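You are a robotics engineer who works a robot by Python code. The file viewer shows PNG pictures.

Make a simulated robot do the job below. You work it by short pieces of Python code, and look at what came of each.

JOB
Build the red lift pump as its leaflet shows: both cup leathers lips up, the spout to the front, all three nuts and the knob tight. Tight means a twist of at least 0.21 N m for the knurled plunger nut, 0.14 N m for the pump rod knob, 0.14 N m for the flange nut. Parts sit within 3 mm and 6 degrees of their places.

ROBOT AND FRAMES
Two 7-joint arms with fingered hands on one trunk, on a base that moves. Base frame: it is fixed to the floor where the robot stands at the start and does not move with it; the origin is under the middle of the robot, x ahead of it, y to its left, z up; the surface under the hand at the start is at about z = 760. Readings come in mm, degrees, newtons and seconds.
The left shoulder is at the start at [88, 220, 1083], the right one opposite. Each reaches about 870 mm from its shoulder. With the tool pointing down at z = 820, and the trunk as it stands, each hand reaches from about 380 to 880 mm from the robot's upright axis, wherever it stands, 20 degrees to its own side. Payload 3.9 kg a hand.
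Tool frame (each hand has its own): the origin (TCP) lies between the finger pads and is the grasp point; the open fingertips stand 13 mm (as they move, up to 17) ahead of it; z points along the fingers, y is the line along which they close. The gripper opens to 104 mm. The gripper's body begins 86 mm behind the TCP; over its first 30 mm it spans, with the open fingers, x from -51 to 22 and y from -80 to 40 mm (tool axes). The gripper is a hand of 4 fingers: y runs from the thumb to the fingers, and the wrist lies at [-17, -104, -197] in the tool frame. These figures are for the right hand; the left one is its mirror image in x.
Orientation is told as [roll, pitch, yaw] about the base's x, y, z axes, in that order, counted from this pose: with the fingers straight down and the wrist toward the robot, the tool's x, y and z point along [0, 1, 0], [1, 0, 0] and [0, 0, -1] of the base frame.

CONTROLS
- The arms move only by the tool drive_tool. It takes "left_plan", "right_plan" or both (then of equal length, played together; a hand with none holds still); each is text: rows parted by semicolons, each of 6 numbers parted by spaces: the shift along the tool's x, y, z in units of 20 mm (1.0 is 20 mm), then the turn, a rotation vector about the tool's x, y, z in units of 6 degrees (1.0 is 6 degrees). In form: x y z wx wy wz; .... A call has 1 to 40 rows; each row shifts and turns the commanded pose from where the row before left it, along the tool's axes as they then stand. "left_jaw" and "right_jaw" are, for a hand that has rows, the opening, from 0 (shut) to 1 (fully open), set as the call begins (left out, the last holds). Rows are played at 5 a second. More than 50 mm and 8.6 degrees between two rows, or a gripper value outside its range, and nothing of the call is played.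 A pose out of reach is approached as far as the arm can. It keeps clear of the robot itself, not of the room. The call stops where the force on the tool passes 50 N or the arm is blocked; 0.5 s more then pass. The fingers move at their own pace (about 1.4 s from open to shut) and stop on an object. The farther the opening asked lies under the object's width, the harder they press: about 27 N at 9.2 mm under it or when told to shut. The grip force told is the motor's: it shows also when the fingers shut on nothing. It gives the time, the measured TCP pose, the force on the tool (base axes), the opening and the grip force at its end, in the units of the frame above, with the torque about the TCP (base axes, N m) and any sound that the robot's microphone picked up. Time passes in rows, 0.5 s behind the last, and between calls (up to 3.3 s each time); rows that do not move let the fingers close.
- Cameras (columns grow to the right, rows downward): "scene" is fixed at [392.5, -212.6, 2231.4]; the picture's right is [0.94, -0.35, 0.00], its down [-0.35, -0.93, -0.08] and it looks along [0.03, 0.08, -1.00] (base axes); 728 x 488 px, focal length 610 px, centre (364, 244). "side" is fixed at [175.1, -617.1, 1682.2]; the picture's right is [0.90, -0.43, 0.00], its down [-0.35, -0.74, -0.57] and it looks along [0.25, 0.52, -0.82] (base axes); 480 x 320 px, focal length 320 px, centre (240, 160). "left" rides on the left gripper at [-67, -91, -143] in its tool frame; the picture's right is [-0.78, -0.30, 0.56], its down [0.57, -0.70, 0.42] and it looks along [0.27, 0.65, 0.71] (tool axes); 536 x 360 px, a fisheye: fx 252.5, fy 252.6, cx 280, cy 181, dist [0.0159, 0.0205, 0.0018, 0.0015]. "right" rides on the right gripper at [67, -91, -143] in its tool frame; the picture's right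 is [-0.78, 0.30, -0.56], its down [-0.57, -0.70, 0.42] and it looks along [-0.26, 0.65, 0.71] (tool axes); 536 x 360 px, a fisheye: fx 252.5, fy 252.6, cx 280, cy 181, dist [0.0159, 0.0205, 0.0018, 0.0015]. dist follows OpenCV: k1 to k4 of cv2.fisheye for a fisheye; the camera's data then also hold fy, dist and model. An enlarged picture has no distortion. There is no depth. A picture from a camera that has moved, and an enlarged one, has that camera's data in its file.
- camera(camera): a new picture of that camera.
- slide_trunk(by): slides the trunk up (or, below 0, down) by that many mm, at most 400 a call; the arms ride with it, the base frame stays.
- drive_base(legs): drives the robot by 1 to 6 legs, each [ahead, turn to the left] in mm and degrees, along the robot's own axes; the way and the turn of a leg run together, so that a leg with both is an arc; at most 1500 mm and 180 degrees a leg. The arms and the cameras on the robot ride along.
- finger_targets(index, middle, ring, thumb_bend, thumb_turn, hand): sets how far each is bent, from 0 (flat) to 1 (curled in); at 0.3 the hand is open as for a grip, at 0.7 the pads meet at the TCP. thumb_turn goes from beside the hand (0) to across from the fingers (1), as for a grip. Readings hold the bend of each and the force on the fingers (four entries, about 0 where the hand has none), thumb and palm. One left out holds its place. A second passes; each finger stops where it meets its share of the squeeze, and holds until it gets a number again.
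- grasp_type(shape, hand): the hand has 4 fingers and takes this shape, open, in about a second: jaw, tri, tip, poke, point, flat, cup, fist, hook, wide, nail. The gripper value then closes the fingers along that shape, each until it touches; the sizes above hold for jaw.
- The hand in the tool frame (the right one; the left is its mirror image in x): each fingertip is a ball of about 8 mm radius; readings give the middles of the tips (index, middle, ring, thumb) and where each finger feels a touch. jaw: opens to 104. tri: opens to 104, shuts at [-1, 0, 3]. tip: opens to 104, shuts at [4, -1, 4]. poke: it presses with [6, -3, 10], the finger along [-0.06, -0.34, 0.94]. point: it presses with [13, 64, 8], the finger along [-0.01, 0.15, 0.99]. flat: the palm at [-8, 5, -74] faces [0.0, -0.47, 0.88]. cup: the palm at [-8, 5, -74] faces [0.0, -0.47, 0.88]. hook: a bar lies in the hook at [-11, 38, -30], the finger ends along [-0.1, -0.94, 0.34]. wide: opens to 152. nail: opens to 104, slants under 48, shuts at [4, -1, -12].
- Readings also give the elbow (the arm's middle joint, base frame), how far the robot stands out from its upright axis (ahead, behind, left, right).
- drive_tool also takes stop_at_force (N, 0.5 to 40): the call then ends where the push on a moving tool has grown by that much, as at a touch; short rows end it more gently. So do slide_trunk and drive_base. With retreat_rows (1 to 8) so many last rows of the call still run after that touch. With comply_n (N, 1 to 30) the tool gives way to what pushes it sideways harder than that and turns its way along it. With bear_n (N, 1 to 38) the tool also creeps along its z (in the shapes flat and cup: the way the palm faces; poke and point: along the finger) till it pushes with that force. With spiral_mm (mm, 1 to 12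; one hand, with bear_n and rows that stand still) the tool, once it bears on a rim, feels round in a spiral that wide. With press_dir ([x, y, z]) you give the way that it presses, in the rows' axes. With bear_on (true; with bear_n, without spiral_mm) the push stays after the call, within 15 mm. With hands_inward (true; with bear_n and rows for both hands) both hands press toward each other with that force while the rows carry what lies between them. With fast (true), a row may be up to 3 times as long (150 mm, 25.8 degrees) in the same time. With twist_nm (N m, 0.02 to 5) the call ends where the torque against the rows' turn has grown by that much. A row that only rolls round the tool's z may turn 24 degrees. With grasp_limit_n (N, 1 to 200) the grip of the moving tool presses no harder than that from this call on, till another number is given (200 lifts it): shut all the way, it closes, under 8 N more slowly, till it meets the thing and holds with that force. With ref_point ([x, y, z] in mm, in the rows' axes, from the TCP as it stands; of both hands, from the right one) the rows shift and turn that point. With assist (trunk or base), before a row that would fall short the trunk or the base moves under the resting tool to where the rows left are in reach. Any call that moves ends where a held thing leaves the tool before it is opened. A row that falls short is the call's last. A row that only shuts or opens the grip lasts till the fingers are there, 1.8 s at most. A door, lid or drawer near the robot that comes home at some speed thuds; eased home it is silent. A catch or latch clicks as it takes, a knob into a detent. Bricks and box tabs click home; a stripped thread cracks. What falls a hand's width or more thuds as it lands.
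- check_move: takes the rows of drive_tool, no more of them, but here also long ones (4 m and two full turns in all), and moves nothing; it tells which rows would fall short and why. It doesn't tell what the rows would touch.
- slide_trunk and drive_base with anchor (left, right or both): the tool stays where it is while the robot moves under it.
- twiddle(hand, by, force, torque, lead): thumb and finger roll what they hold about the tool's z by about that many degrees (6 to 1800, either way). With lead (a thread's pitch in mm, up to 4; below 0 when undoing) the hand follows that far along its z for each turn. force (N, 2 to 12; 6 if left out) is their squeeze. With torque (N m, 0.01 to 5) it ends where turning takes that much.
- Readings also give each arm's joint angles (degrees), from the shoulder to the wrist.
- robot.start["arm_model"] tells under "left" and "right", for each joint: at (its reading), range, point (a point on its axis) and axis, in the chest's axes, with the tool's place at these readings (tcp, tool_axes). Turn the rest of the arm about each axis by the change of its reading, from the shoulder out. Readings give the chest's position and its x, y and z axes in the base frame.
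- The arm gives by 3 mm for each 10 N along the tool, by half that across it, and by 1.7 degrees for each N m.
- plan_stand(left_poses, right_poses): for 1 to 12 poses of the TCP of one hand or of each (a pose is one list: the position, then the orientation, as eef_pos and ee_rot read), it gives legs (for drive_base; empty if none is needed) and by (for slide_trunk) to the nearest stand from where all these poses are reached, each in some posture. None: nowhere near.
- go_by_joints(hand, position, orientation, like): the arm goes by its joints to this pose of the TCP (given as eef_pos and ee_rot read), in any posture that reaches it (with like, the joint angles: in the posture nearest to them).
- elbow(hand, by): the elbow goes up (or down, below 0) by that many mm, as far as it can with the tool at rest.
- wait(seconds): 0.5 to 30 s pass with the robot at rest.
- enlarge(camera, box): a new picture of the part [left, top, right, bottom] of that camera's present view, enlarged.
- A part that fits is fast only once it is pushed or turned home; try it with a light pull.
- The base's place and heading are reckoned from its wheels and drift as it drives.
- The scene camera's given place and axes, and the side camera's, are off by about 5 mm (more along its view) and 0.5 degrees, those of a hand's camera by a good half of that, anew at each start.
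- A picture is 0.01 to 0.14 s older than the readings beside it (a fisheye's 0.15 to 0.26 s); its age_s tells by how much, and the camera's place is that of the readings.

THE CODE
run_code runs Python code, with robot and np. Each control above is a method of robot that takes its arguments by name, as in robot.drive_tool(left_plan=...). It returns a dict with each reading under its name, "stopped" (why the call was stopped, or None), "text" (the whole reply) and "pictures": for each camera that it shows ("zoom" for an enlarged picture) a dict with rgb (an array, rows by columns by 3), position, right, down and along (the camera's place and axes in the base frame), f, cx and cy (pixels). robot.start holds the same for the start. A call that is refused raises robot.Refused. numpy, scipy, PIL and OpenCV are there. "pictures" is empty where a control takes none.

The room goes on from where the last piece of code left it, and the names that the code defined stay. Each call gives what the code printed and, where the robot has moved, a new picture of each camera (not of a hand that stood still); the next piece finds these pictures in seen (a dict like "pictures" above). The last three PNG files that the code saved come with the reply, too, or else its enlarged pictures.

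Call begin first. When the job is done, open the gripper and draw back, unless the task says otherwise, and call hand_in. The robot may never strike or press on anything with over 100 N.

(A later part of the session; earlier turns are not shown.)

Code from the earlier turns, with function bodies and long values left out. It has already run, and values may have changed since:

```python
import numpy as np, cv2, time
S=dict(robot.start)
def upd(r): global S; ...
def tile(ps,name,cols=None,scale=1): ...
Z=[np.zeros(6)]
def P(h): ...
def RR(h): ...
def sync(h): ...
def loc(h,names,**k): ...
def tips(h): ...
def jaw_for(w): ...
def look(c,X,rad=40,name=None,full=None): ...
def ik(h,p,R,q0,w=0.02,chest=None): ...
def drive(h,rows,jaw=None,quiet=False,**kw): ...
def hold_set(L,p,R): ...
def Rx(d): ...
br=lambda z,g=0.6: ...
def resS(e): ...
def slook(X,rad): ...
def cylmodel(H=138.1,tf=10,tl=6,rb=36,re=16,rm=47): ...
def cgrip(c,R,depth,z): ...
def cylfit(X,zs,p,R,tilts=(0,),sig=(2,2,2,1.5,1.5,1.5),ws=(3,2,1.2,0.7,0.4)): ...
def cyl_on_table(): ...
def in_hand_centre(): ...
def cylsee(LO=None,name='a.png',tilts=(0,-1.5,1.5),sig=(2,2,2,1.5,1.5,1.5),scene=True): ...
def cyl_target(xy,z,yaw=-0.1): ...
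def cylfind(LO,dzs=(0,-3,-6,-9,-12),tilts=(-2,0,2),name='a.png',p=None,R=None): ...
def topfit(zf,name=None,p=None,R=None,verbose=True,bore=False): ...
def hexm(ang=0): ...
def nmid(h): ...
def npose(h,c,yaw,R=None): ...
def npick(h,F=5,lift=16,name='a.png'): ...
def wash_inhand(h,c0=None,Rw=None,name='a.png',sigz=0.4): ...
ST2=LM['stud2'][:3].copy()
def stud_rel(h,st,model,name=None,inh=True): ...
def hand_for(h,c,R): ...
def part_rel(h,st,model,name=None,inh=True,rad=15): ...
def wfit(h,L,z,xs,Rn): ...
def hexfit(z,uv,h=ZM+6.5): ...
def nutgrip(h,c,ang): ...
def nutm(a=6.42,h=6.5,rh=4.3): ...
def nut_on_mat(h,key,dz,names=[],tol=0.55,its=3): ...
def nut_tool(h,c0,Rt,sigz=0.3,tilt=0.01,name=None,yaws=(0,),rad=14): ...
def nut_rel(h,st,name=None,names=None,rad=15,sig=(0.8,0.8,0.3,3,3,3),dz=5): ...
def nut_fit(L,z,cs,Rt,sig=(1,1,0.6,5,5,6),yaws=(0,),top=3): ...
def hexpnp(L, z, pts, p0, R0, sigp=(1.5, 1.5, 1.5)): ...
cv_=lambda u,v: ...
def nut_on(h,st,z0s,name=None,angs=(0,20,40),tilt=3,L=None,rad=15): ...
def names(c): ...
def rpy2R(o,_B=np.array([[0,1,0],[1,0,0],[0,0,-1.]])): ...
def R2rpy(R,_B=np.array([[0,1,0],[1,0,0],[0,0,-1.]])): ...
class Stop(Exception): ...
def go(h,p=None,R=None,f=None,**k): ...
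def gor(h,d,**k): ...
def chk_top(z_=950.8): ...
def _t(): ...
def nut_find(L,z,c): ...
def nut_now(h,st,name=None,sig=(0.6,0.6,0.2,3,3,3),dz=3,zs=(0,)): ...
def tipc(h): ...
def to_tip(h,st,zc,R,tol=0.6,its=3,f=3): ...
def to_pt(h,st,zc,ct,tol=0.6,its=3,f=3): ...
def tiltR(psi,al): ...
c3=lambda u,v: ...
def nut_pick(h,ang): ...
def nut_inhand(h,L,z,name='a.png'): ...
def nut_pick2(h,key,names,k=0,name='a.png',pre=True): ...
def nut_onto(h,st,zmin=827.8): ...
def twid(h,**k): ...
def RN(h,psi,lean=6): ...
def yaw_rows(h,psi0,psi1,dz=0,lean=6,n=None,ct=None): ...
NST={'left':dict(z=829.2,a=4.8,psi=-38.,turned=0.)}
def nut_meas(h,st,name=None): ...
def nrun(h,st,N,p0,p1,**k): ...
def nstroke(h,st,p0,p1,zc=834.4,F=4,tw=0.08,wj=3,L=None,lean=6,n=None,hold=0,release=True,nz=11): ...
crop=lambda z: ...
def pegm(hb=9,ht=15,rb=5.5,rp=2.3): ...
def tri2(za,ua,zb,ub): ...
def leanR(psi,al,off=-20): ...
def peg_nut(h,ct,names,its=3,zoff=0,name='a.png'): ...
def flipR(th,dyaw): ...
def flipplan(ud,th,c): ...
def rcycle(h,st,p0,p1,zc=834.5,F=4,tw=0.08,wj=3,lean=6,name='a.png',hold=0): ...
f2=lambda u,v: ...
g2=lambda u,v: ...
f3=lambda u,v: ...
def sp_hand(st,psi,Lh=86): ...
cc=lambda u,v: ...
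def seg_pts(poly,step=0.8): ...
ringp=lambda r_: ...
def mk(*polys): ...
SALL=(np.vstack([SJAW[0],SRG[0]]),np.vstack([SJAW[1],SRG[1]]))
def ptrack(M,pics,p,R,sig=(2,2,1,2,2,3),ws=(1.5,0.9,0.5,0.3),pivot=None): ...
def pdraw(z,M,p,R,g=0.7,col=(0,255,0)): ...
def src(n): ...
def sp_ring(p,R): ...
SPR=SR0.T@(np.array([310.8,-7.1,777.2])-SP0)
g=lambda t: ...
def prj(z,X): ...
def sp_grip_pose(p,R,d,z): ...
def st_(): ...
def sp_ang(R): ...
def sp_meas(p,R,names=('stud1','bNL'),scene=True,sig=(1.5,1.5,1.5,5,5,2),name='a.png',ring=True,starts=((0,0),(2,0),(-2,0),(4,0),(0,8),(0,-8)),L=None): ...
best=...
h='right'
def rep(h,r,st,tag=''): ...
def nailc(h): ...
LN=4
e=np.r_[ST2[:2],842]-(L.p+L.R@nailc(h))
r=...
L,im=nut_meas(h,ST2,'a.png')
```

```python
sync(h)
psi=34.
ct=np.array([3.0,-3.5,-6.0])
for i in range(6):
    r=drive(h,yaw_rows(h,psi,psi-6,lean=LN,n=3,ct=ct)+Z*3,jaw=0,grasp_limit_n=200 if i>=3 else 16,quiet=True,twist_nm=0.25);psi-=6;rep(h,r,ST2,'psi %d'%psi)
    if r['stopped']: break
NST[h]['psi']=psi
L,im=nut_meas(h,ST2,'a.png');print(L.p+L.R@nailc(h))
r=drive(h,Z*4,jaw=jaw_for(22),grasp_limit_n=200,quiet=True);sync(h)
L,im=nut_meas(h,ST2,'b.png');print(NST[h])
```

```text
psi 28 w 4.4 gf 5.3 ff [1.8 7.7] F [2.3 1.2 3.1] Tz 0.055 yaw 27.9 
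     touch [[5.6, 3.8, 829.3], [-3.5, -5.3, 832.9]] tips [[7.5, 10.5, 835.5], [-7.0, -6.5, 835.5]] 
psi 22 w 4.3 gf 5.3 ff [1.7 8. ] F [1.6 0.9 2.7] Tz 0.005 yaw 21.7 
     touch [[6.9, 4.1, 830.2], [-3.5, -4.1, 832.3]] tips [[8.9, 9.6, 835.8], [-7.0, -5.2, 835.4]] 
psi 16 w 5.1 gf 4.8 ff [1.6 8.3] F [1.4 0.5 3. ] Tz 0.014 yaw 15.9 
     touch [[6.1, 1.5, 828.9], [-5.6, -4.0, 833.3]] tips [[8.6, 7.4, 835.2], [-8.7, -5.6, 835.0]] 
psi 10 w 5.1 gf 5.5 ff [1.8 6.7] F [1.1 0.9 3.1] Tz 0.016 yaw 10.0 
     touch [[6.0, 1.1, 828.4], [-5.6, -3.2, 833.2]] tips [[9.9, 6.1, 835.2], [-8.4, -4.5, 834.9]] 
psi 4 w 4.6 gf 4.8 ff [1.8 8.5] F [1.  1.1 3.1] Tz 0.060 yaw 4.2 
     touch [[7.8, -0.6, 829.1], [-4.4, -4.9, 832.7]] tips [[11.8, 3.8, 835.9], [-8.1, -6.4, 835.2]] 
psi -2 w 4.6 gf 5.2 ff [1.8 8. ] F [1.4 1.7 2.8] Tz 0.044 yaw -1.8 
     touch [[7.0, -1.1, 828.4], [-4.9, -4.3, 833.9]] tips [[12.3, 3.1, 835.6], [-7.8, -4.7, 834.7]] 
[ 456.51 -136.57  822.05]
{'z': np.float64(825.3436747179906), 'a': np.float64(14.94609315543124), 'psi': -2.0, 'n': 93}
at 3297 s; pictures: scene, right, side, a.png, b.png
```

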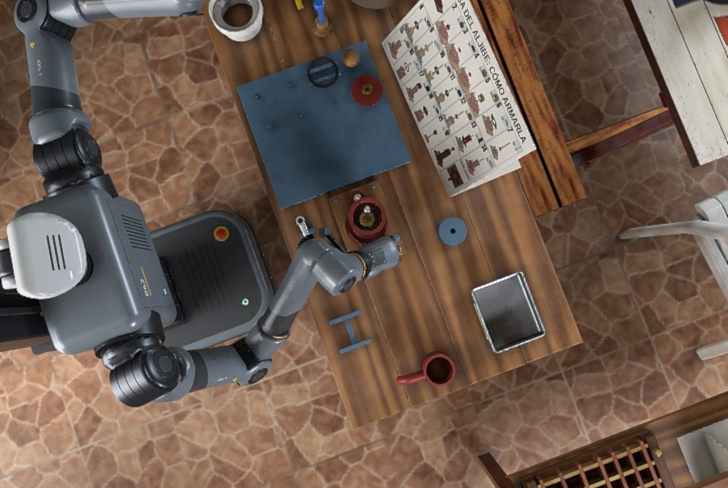

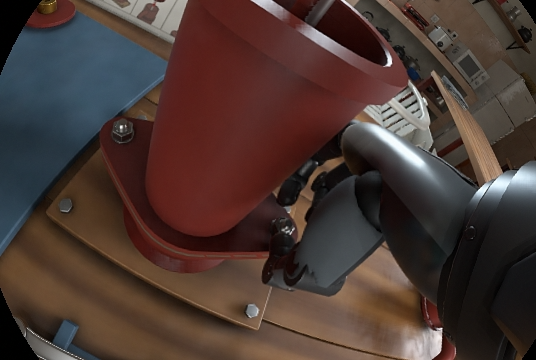

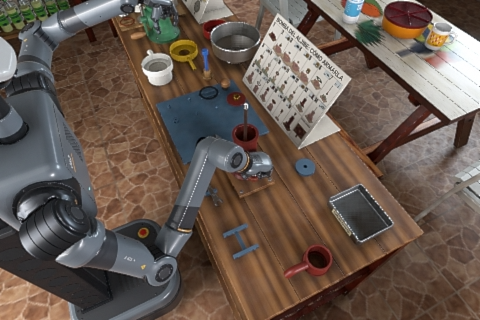

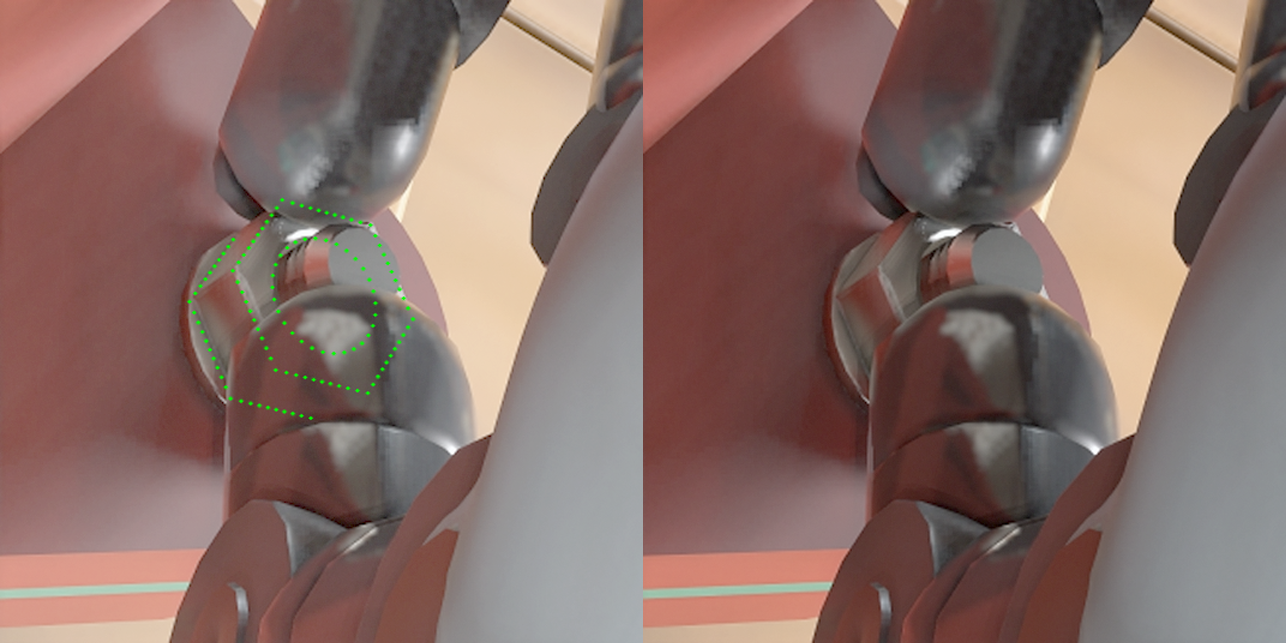

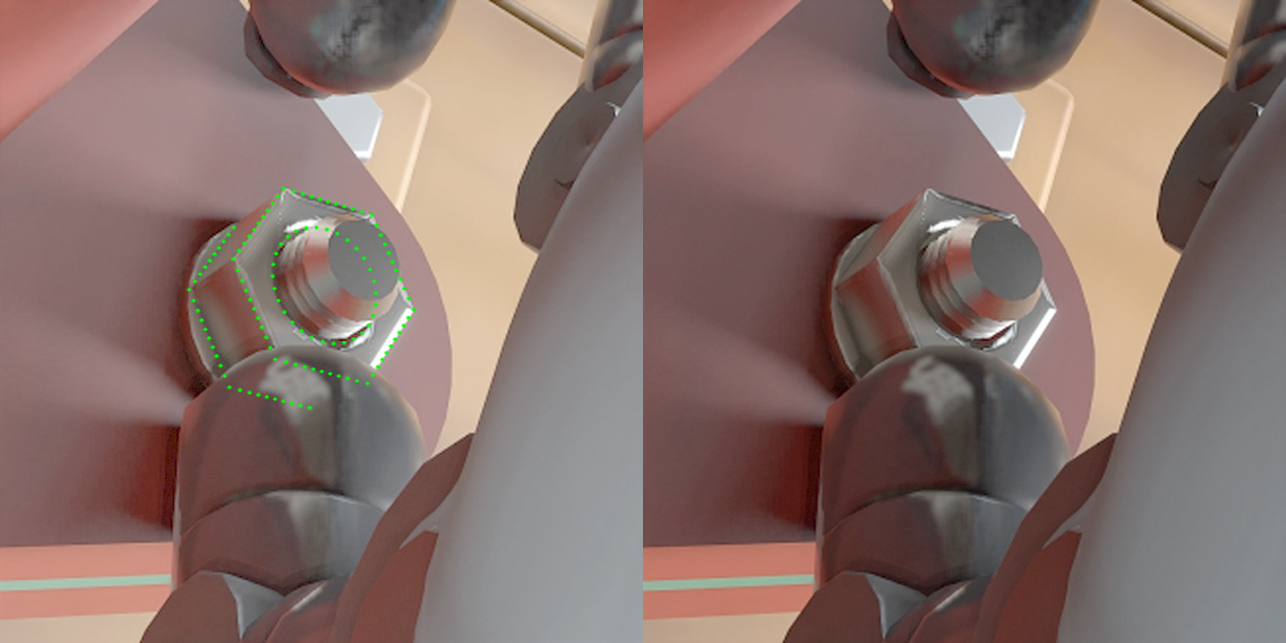

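```python
CTN=lambda h:np.array([3.0 if h=='right' else -3.0,-3.3,-6.0])
def nailstroke(h,st,p0,p1,F=20,tw=0.25,zc=828.2,lean=4,steps=3,name='a.png',off=(0,0)):
    s=NST[h];ct=CTN(h)
    r=drive(h,yaw_rows(h,s['psi'],p0,lean=lean,ct=ct)+Z,quiet=True,stop_at_force=5);s['psi']=p0
    if r['stopped']: raise Stop('back: '+r['stopped'])
    L,im=nut_meas(h,st,name);e=np.r_[st[:2]+np.array(off),zc]-(L.p+L.R@ct);d=np.clip(e*0.7,-1.5,1.5)
    print('nut z %.2f a %.1f n %d'%(s['z'],s['a'],s['n']),'e',np.round(e,1))
    r=drive(h,[np.r_[RR(h).T@d/20,0,0,0]]+Z*10,jaw=0,grasp_limit_n=F,quiet=True);rep(h,r,st,'grip')
    ps=np.linspace(p0,p1,steps+1)
    for a,b in zip(ps[:-1],ps[1:]):
        r=drive(h,yaw_rows(h,a,b,lean=lean,n=max(2,int(abs(b-a)/2.5)),ct=ct)+Z*3,quiet=True,twist_nm=tw);T=rep(h,r,st,'psi %d'%b)
        if r['stopped'] or T>tw: break
    s['psi']=R2rpy(Rx(lean if h=='left' else -lean)@RR(h))[2]
    r2=drive(h,Z*4,jaw=jaw_for(22),grasp_limit_n=200,quiet=True)
    return r
r=nailstroke(h,ST2,34,0,F=20)
L,im=nut_meas(h,ST2,'b.png');print(NST[h])
```

```text
nut z 824.70 a 14.0 n 89 e [-0.5  0.5  0.4]
grip w 0.1 gf 19.9 ff [ 0.  25.1] F [-11.2  -0.8   8.5] Tz -0.015 yaw 33.9 
     touch [[-4.2, -2.9, 838.8]] tips [[-10.5, 0.7, 844.6], [-6.0, -7.1, 842.6]] 
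psi 22 w 0.1 gf 20.0 ff [ 0.1 22.3] F [-12.7  -1.3  10. ] Tz -0.002 yaw 22.7 
     touch [[-4.6, -3.3, 838.2]] tips [[-9.6, 1.4, 845.6], [-6.9, -6.4, 842.5]] 
psi 11 w 0.1 gf 19.9 ff [ 0.  21.9] F [-12.1  -0.7  10.4] Tz -0.020 yaw 11.4 
     touch [[-6.1, -2.3, 836.9]] tips [[-9.6, 2.6, 845.4], [-7.3, -7.0, 843.2]] 
psi 0 w 0.1 gf 19.9 ff [ 0.  20.4] F [-11.4   0.1   8.4] Tz 0.006 yaw -0.1 
     touch [[-6.5, -1.3, 837.1]] tips [[-9.6, 2.1, 847.1], [-8.0, -7.1, 843.1]] 
{'z': np.float64(825.2973838876445), 'a': np.float64(3.928169702688083), 'psi': np.float64(-0.05336600665069452), 'n': 95}
at 3309 s; pictures: scene, right, side, a.png, b.png
```

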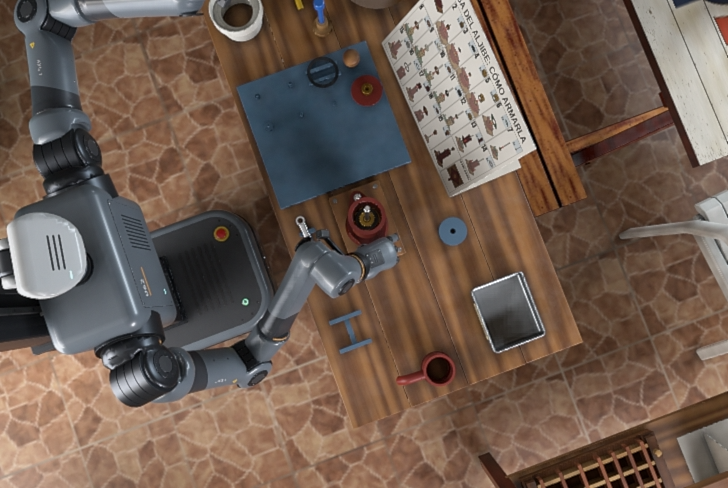

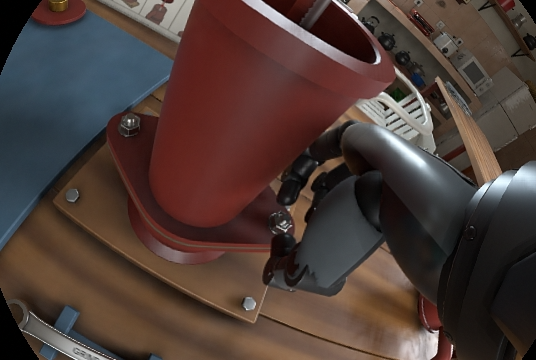

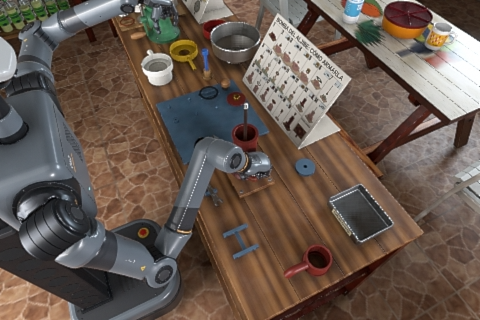

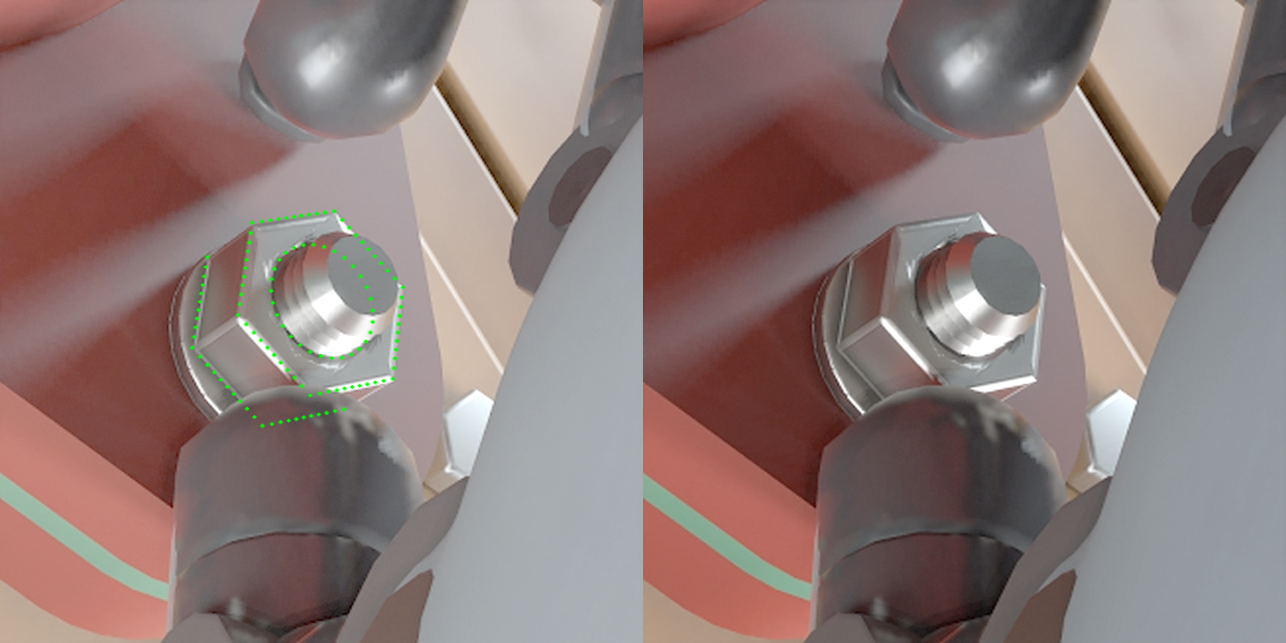

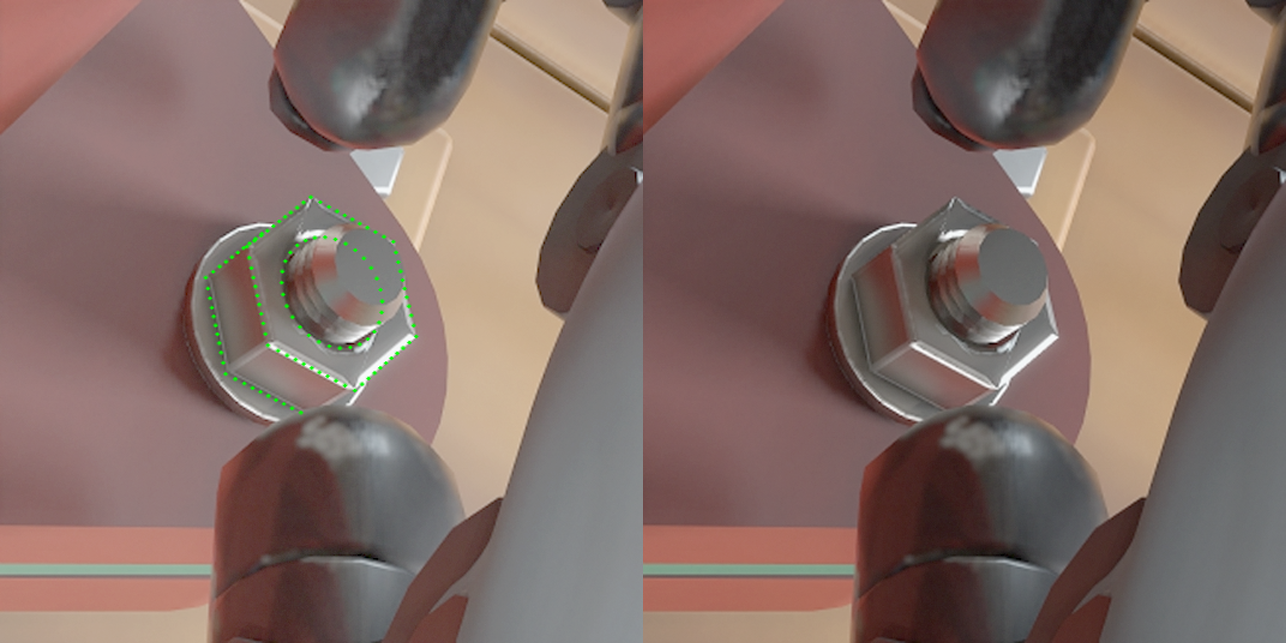

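```python
def nailstroke(h,st,lo,hi,F=5,tw=0.25,zc=828.0,lean=4,steps=1,name='a.png',dmax=60,lead=0,bear=None,verbose=False,wo=22):
    s=NST[h];ct=CTN(h);sk=13 if h=='right' else -13
    p0=hi-((hi-(s['a']-sk+lead))%60)
    if p0<lo+12: p0=hi
    p1=max(lo,p0-dmax)
    r=drive(h,yaw_rows(h,s['psi'],p0,lean=lean,ct=ct)+Z,quiet=True,stop_at_force=5);s['psi']=p0
    if r['stopped']: raise Stop('back: '+r['stopped'])
    L,im=nut_meas(h,st,name);e=np.r_[st[:2],zc]-(L.p+L.R@ct);d=np.clip(e*0.7,-1.5,1.5);a0=s['a']
    kw=dict(bear_n=bear) if bear else {}
    r=drive(h,[np.r_[RR(h).T@d/20,0,0,0]]+Z*10,jaw=0,grasp_limit_n=F,quiet=True)
    if verbose: rep(h,r,st,'grip')
    ps=np.linspace(p0,p1,steps+1);Ts=[]
    for a,b in zip(ps[:-1],ps[1:]):
        r=drive(h,yaw_rows(h,a,b,lean=lean,n=max(2,int(abs(b-a)/4)),ct=ct)+Z*3,quiet=True,twist_nm=tw,**kw)
        if verbose: T=rep(h,r,st,'psi %d'%b)
        else:
            Fm=np.array(r.get(h+'_mean force',r[h+'_contact_force']));T=r[h+'_torque'][2]+np.cross((np.array(r[h+'_eef_pos'])-st)/1000,Fm)[2]
        Ts.append(round(T,3))
        if r['stopped'] or T>tw: break
    s['psi']=R2rpy(Rx(lean if h=='left' else -lean)@RR(h))[2];w=r[h+'_gripper_width']
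    r2=drive(h,Z*4,jaw=jaw_for(wo),grasp_limit_n=200,quiet=True)
    L,im=nut_meas(h,st,name);da=(a0-s['a']+8)%60-8
    print('psi %.0f->%.0f nut %.1f->%.1f (%.0f) z %.2f n %d'%(p0,s['psi'],a0,s['a'],da,s['z'],s['n']),'e',np.round(e,1),'w',w,'T',Ts,r['stopped'][:50] if r['stopped'] else '')
    return da,p0-s['psi']
for i in range(4):
    da,dp=nailstroke(h,ST2,-15,36,dmax=45)
    if da<0.6*dp: break
```

```text
psi 36->-8 nut 3.3->46.6 (17) z 824.93 n 84 e [-0.3  1.2  0.5] w 0.1 T [np.float64(0.011)]
at 3320 s; pictures: scene, right, side, a.png
```

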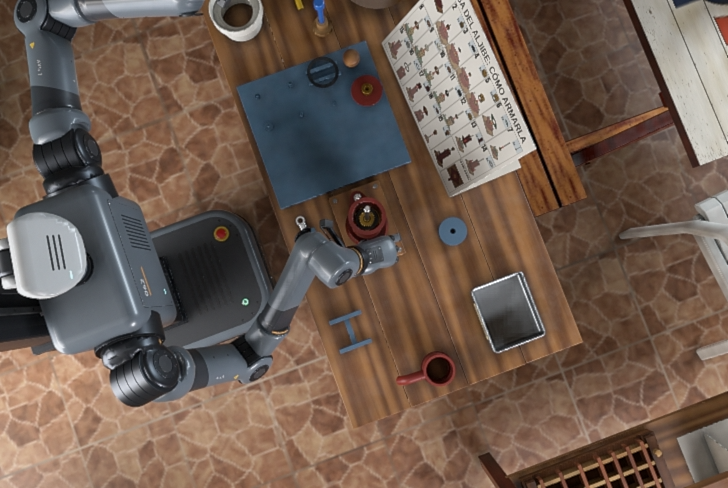

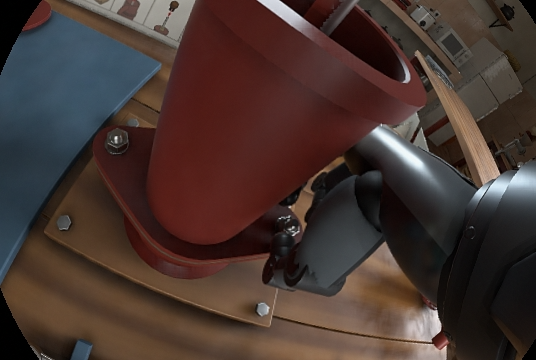

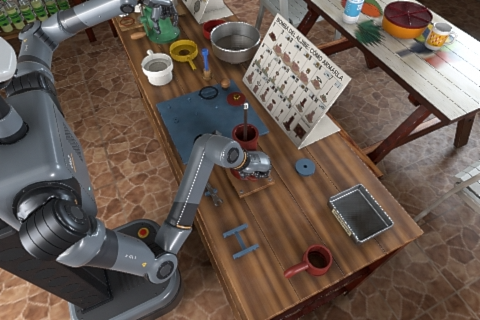

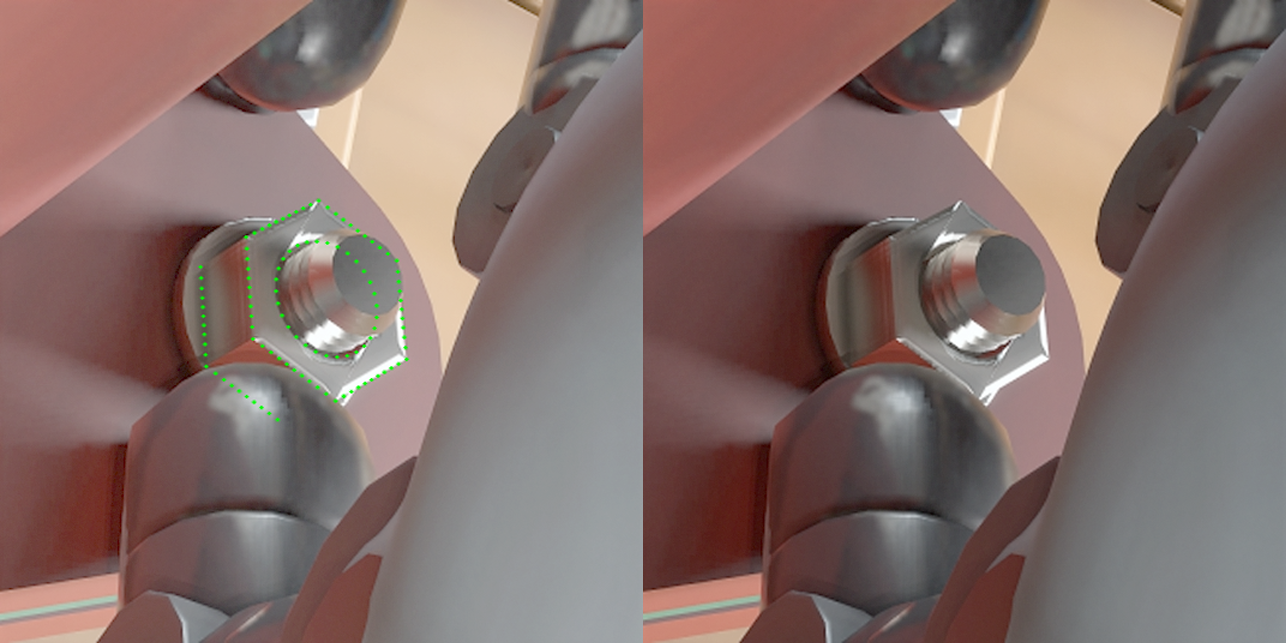

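```python
da,dp=nailstroke(h,ST2,-15,36,dmax=42,zc=827.2,steps=4,verbose=True)
```

```text
grip w 4.9 gf 5.1 ff [0.1 0. ] F [0.2 2.  5.9] Tz -0.073 yaw 33.5 
     touch [] tips [[3.9, 11.5, 836.9], [-9.1, -7.3, 837.3]] 
psi 23 w 4.9 gf 5.1 ff [0. 0.] F [-0.6  3.   7.8] Tz 0.055 yaw 23.1 
     touch [] tips [[6.7, 10.0, 838.8], [-9.4, -6.1, 839.5]] 
psi 12 w 4.8 gf 5.0 ff [0. 0.] F [-0.9  5.1  6.7] Tz 0.090 yaw 12.8 
     touch [] tips [[7.3, 9.9, 837.0], [-11.4, -3.1, 837.9]] 
psi 2 w 3.8 gf 4.7 ff [0.1 0. ] F [-0.1  7.8  6.2] Tz 0.046 yaw 2.2 
     touch [] tips [[7.1, 11.8, 837.1], [-12.2, 1.3, 838.2]] 
psi -8 w 2.0 gf 4.8 ff [0.  0.1] F [ 0.8 11.   5.7] Tz 0.037 yaw -8.3 
     touch [] tips [[8.8, 9.7, 838.2], [-11.2, 5.6, 838.7]] 
psi 34->-8 nut 47.1->43.1 (4) z 824.93 n 89 e [-0.4 -0.1 -0.6] w 2.0 T [np.float64(0.055), np.float64(0.09), np.float64(0.046), np.float64(0.037)]
at 3334 s; pictures: scene, right, side, a.png
```

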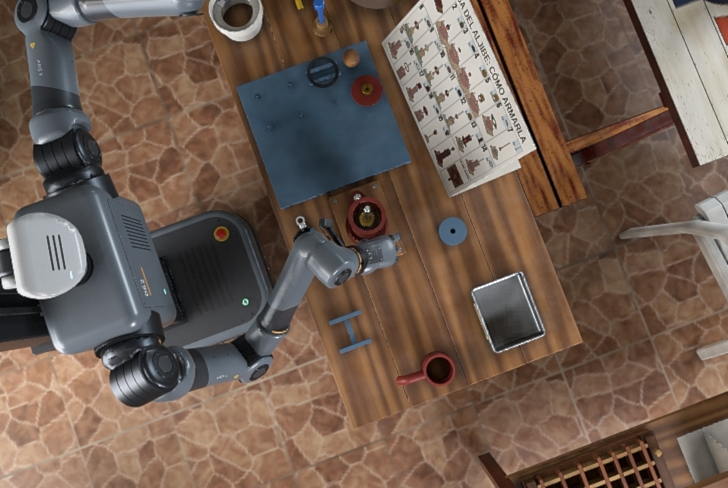

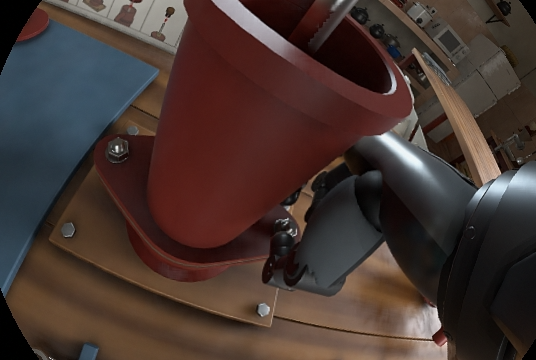

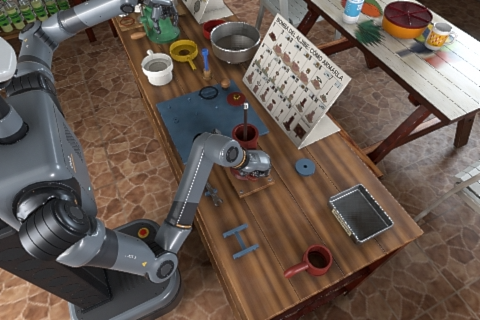

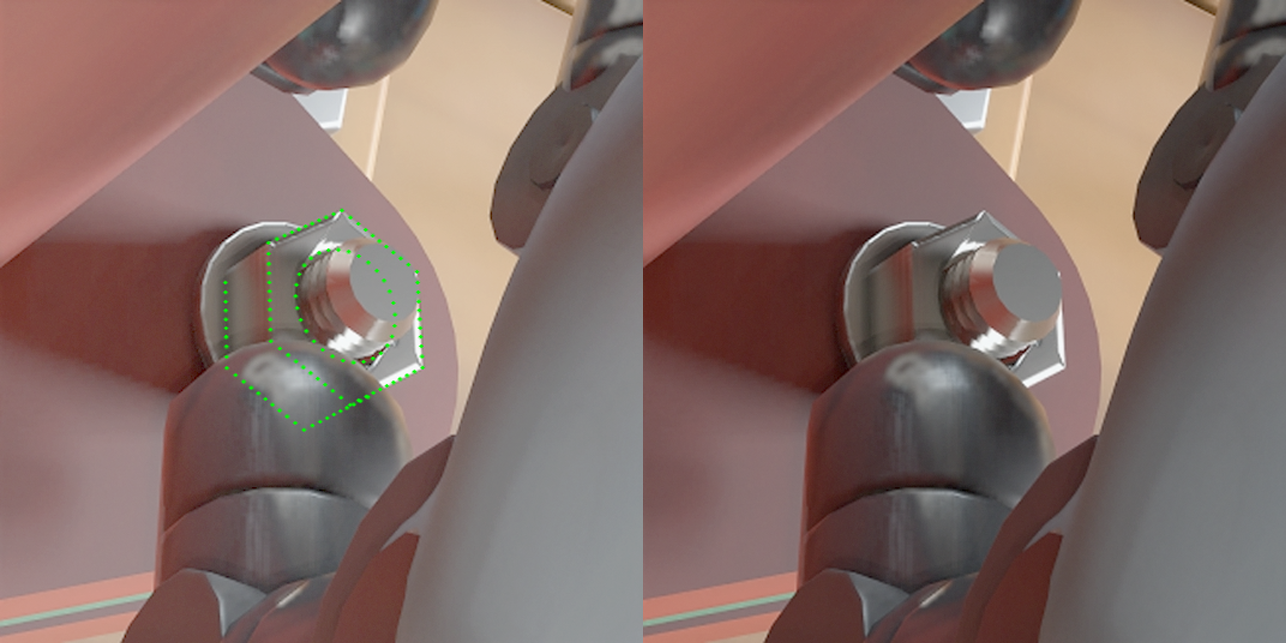

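```python
sync(h)
r=drive(h,yaw_rows(h,NST[h]['psi'],15,lean=4,ct=CTN(h))+Z,quiet=True,stop_at_force=5);NST[h]['psi']=15.
gor(h,[0,-3,28],step=8,f=4)
go(h,[440,-200,865],rpy2R([0,0,15]),step=12,f=5)
zs=slook([318,-100,771],30);sr=slook((310,-8,777),30);sj=slook((321,-157,775),30)
p_,R_,n_=ptrack(SALL,[sr,sj],best[0],best[1],sig=(1,1,0.1,0.1,0.1,1));print(p_,sp_ang(R_),n_)
ax=R_@np.r_[SPR[:2],0];ax/=np.linalg.norm(ax);c=p_+ax*71;c[2]=773
psi0=np.degrees(np.arctan2(ax[1],ax[0]))-90-16;Rn=rpy2R([0,0,psi0]);gp=c-Rn@np.array([3.8,-2.8,-7]);print(psi0,gp)
q,e=ik(h,gp,Rn,np.array([8.5,11.4,-39,135.6,-9.6,-105.5,36]));print(q,e)
im=np.ascontiguousarray(br(zs,0.7)['rgb'].astype(np.uint8))
for y in range(-115,-80,5):
    u=prj(zs,np.array([[300,y,771.],[335,y,771.]])).astype(int);cv2.line(im,tuple(u[0]),tuple(u[1]),(0,255,0),1);cv2.putText(im,str(y),tuple(u[1]),0,0.5,(255,255,0))
tile([im],'a.png',1,1)
```

```text
R pos [ 458.4 -142.1  849.5] rot [ 3.9 -0.5 14.7] F [-0.3  0.5 -0.5] T [ 0.   -0.02  0.02] w 22.7 gf 0.1 t 3336.7
  extra {'stops so far': '2, the hardest at 74 N'}
R pos [ 438.3 -198.4  866.1] rot [ 0.  -0.3 14.8] F [ 0.7 -0.3  0. ] T [0.01 0.02 0.05] w 22.7 gf 0.1 t 3339.6
  extra {'stops so far': '2, the hardest at 74 N'}
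[ 322.05 -157.96  775.5 ] [  0.    0.  -71.2] 141
-11.037614318901163 [317.93 -91.49 766.  ]
[  1.08  12.96 -41.35 128.55 -19.49 -97.82  48.72] 0.004353225279674809
at 3340 s; pictures: scene, right, side, a.png
```

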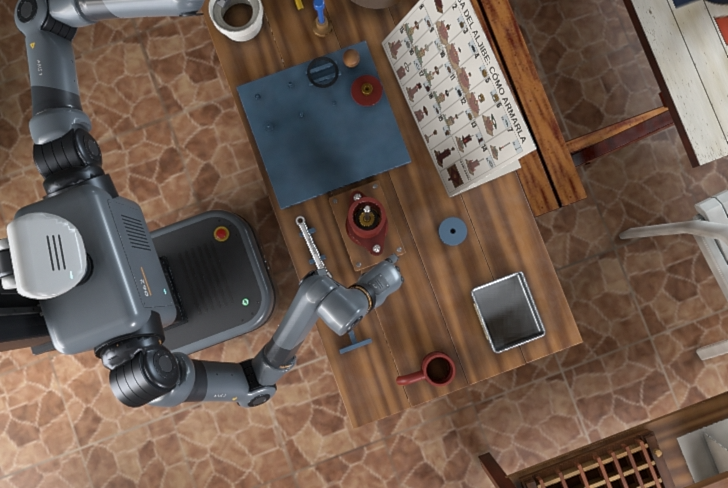

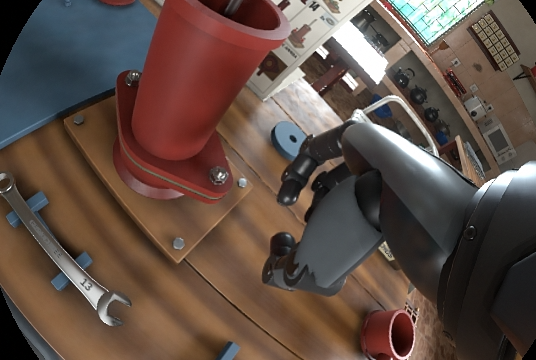

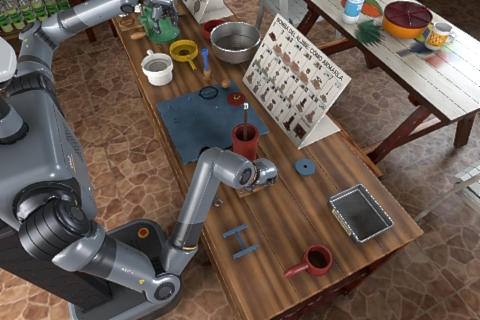

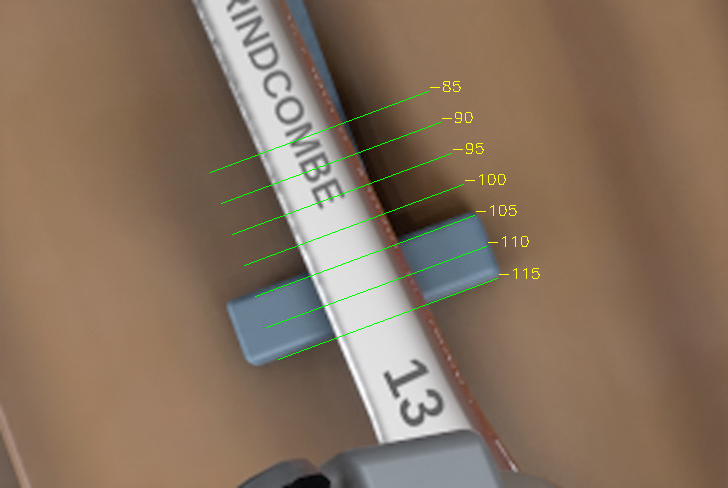

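```python
r=drive(h,Z*2,jaw=jaw_for(26),quiet=True)
go(h,[370,-190,850],rpy2R([0,0,5]),step=15,f=5)
go(h,gp+[0,0,45],Rn,step=15,f=5)
go(h,gp+[0,0,12],Rn,step=8,f=3,hold=1)
L=loc(h,['stud1','bNL'],verbose=True);e=gp+[0,0,12]-L.p
gor(h,e+[0,0,-12],step=3,f=3,hold=1)
L,p_,R_=sp_meas(p_,R_,sig=(1,1,0.5,0.3,0.3,1),starts=((0,0),),name=None);print(L.p-gp,tips(h))
tile([br(L.look(c,30),0.6),br(look('side',c,50),0.7)],'a.png',2,1.2)
```

```text
R pos [ 371.2 -192.   849.6] rot [0.2 0.3 5.2] F [ 0.6 -0.3  0.2] T [ 0.    0.   -0.05] w 26.5 gf 0.0 t 3343.9
  extra {'stops so far': '2, the hardest at 74 N'}
R pos [319.3 -91.6 811.3] rot [  0.   -0.1 -10.9] F [-0.6 -0.8 -0.5] T [ 0.04 -0.01 -0.04] w 26.5 gf 0.0 t 3349.0
  extra {'stops so far': '2, the hardest at 74 N'}
R pos [318.1 -91.3 776.9] rot [  0.   -0.1 -10.9] F [-0.4  0.1 -0.4] T [-0.03 -0.01  0.  ] w 26.5 gf 0.1 t 3350.9
  extra {'stops so far': '2, the hardest at 74 N'}
loc right [318.15 -92.38 777.16] [ -0.07  -0.16 -10.97] corr [ 0.12 -1.61  0.67] {'stud1': (0.08, 0.9), 'bNL': (0.1, 0.8)}
R pos [317.1 -91.8 767.1] rot [ -0.1  -0.1 -10.9] F [ 1.  -0.4  0.5] T [0.03 0.   0.02] w 26.5 gf 0.1 t 3352.6
  extra {'stops so far': '2, the hardest at 74 N'}
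t 3353.1 spanner [ 321.88 -157.93  776.09] roll/pitch/dir [ -0.2   0.3 -71.3] inl 305 | hand [317.43 -92.   767.85] rel [-63.9   16.94  -8.05] ring rel [ 80.73 -24.16 -11.01]
[-0.5  -0.51  1.85] [[  9.2  20.2 -12. ]
 [-11.5  -3.9 -45.6]
 [-29.6  -7.3 -54.1]
 [  0.9 -21.1 -12.5]]
at 3353 s; pictures: scene, right, side, a.png
```

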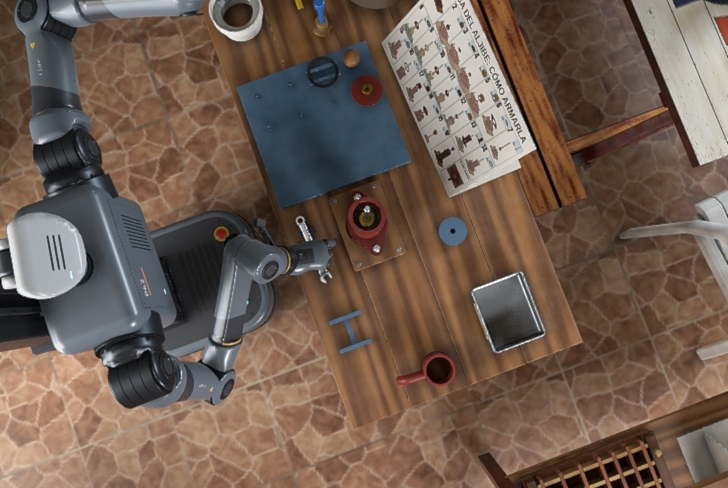

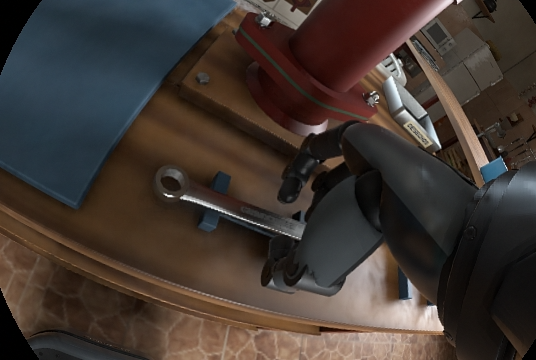

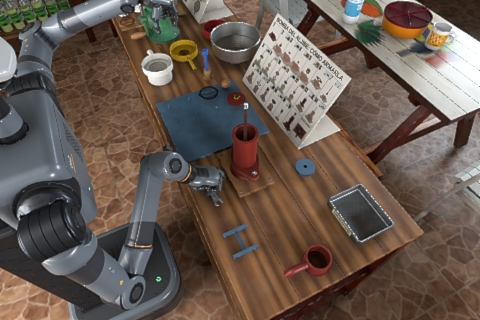

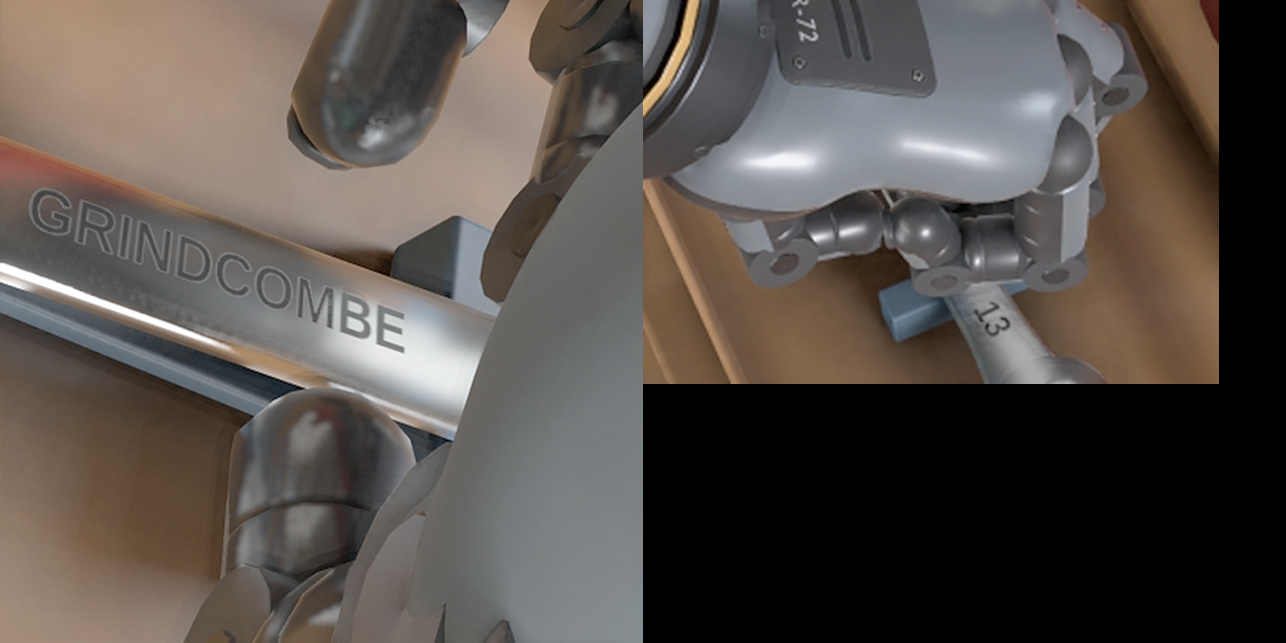

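```python
gor(h,[0.3,0.3,-2.6],step=2,f=3,hold=1)
r=drive(h,Z*12,jaw=0,grasp_limit_n=5);print(tips(h)[[0,3]].tolist())
L,p_,R_=sp_meas(p_,R_,name='b.png');hold_set(L,p_,R_)
tile([br(L.look(c,22),0.6),br(L.look(c,90),0.7)],'a.png',2,1.2)
```

```text
R pos [318.3 -90.9 764. ] rot [  0.   -0.1 -10.9] F [-0.6  0.3 -0.4] T [0.   0.01 0.02] w 26.5 gf 0.1 t 3353.9
  extra {'stops so far': '2, the hardest at 74 N'}
R pos [318.4 -90.8 764.2] rot [  0.   -0.1 -10.9] F [ 0.3  -0.03  0.56] T [ 0.01  0.02 -0.02] w 7.5 gf 5.0 t 3357.1
   touch [[5.4, 3.0, -11.3], None, None, [1.7, -8.7, -11.1]] ff [4.3, 0.0, 0.0, 0.0, 3.8]
  extra {'stops so far': '2, the hardest at 74 N'}
[[7.8, 9.3, -11.4], [-0.1, -15.1, -13.5]]
t 3357.6 spanner [ 324.07 -158.01  777.24] roll/pitch/dir [ -5.3  -0.1 -69.9] inl 317 | hand [317.98 -91.41 764.9 ] rel [-64.23  18.7  -12.19] ring rel [ 79.29 -26.17 -13.86]
at 3358 s; pictures: scene, right, side, b.png, a.png
```

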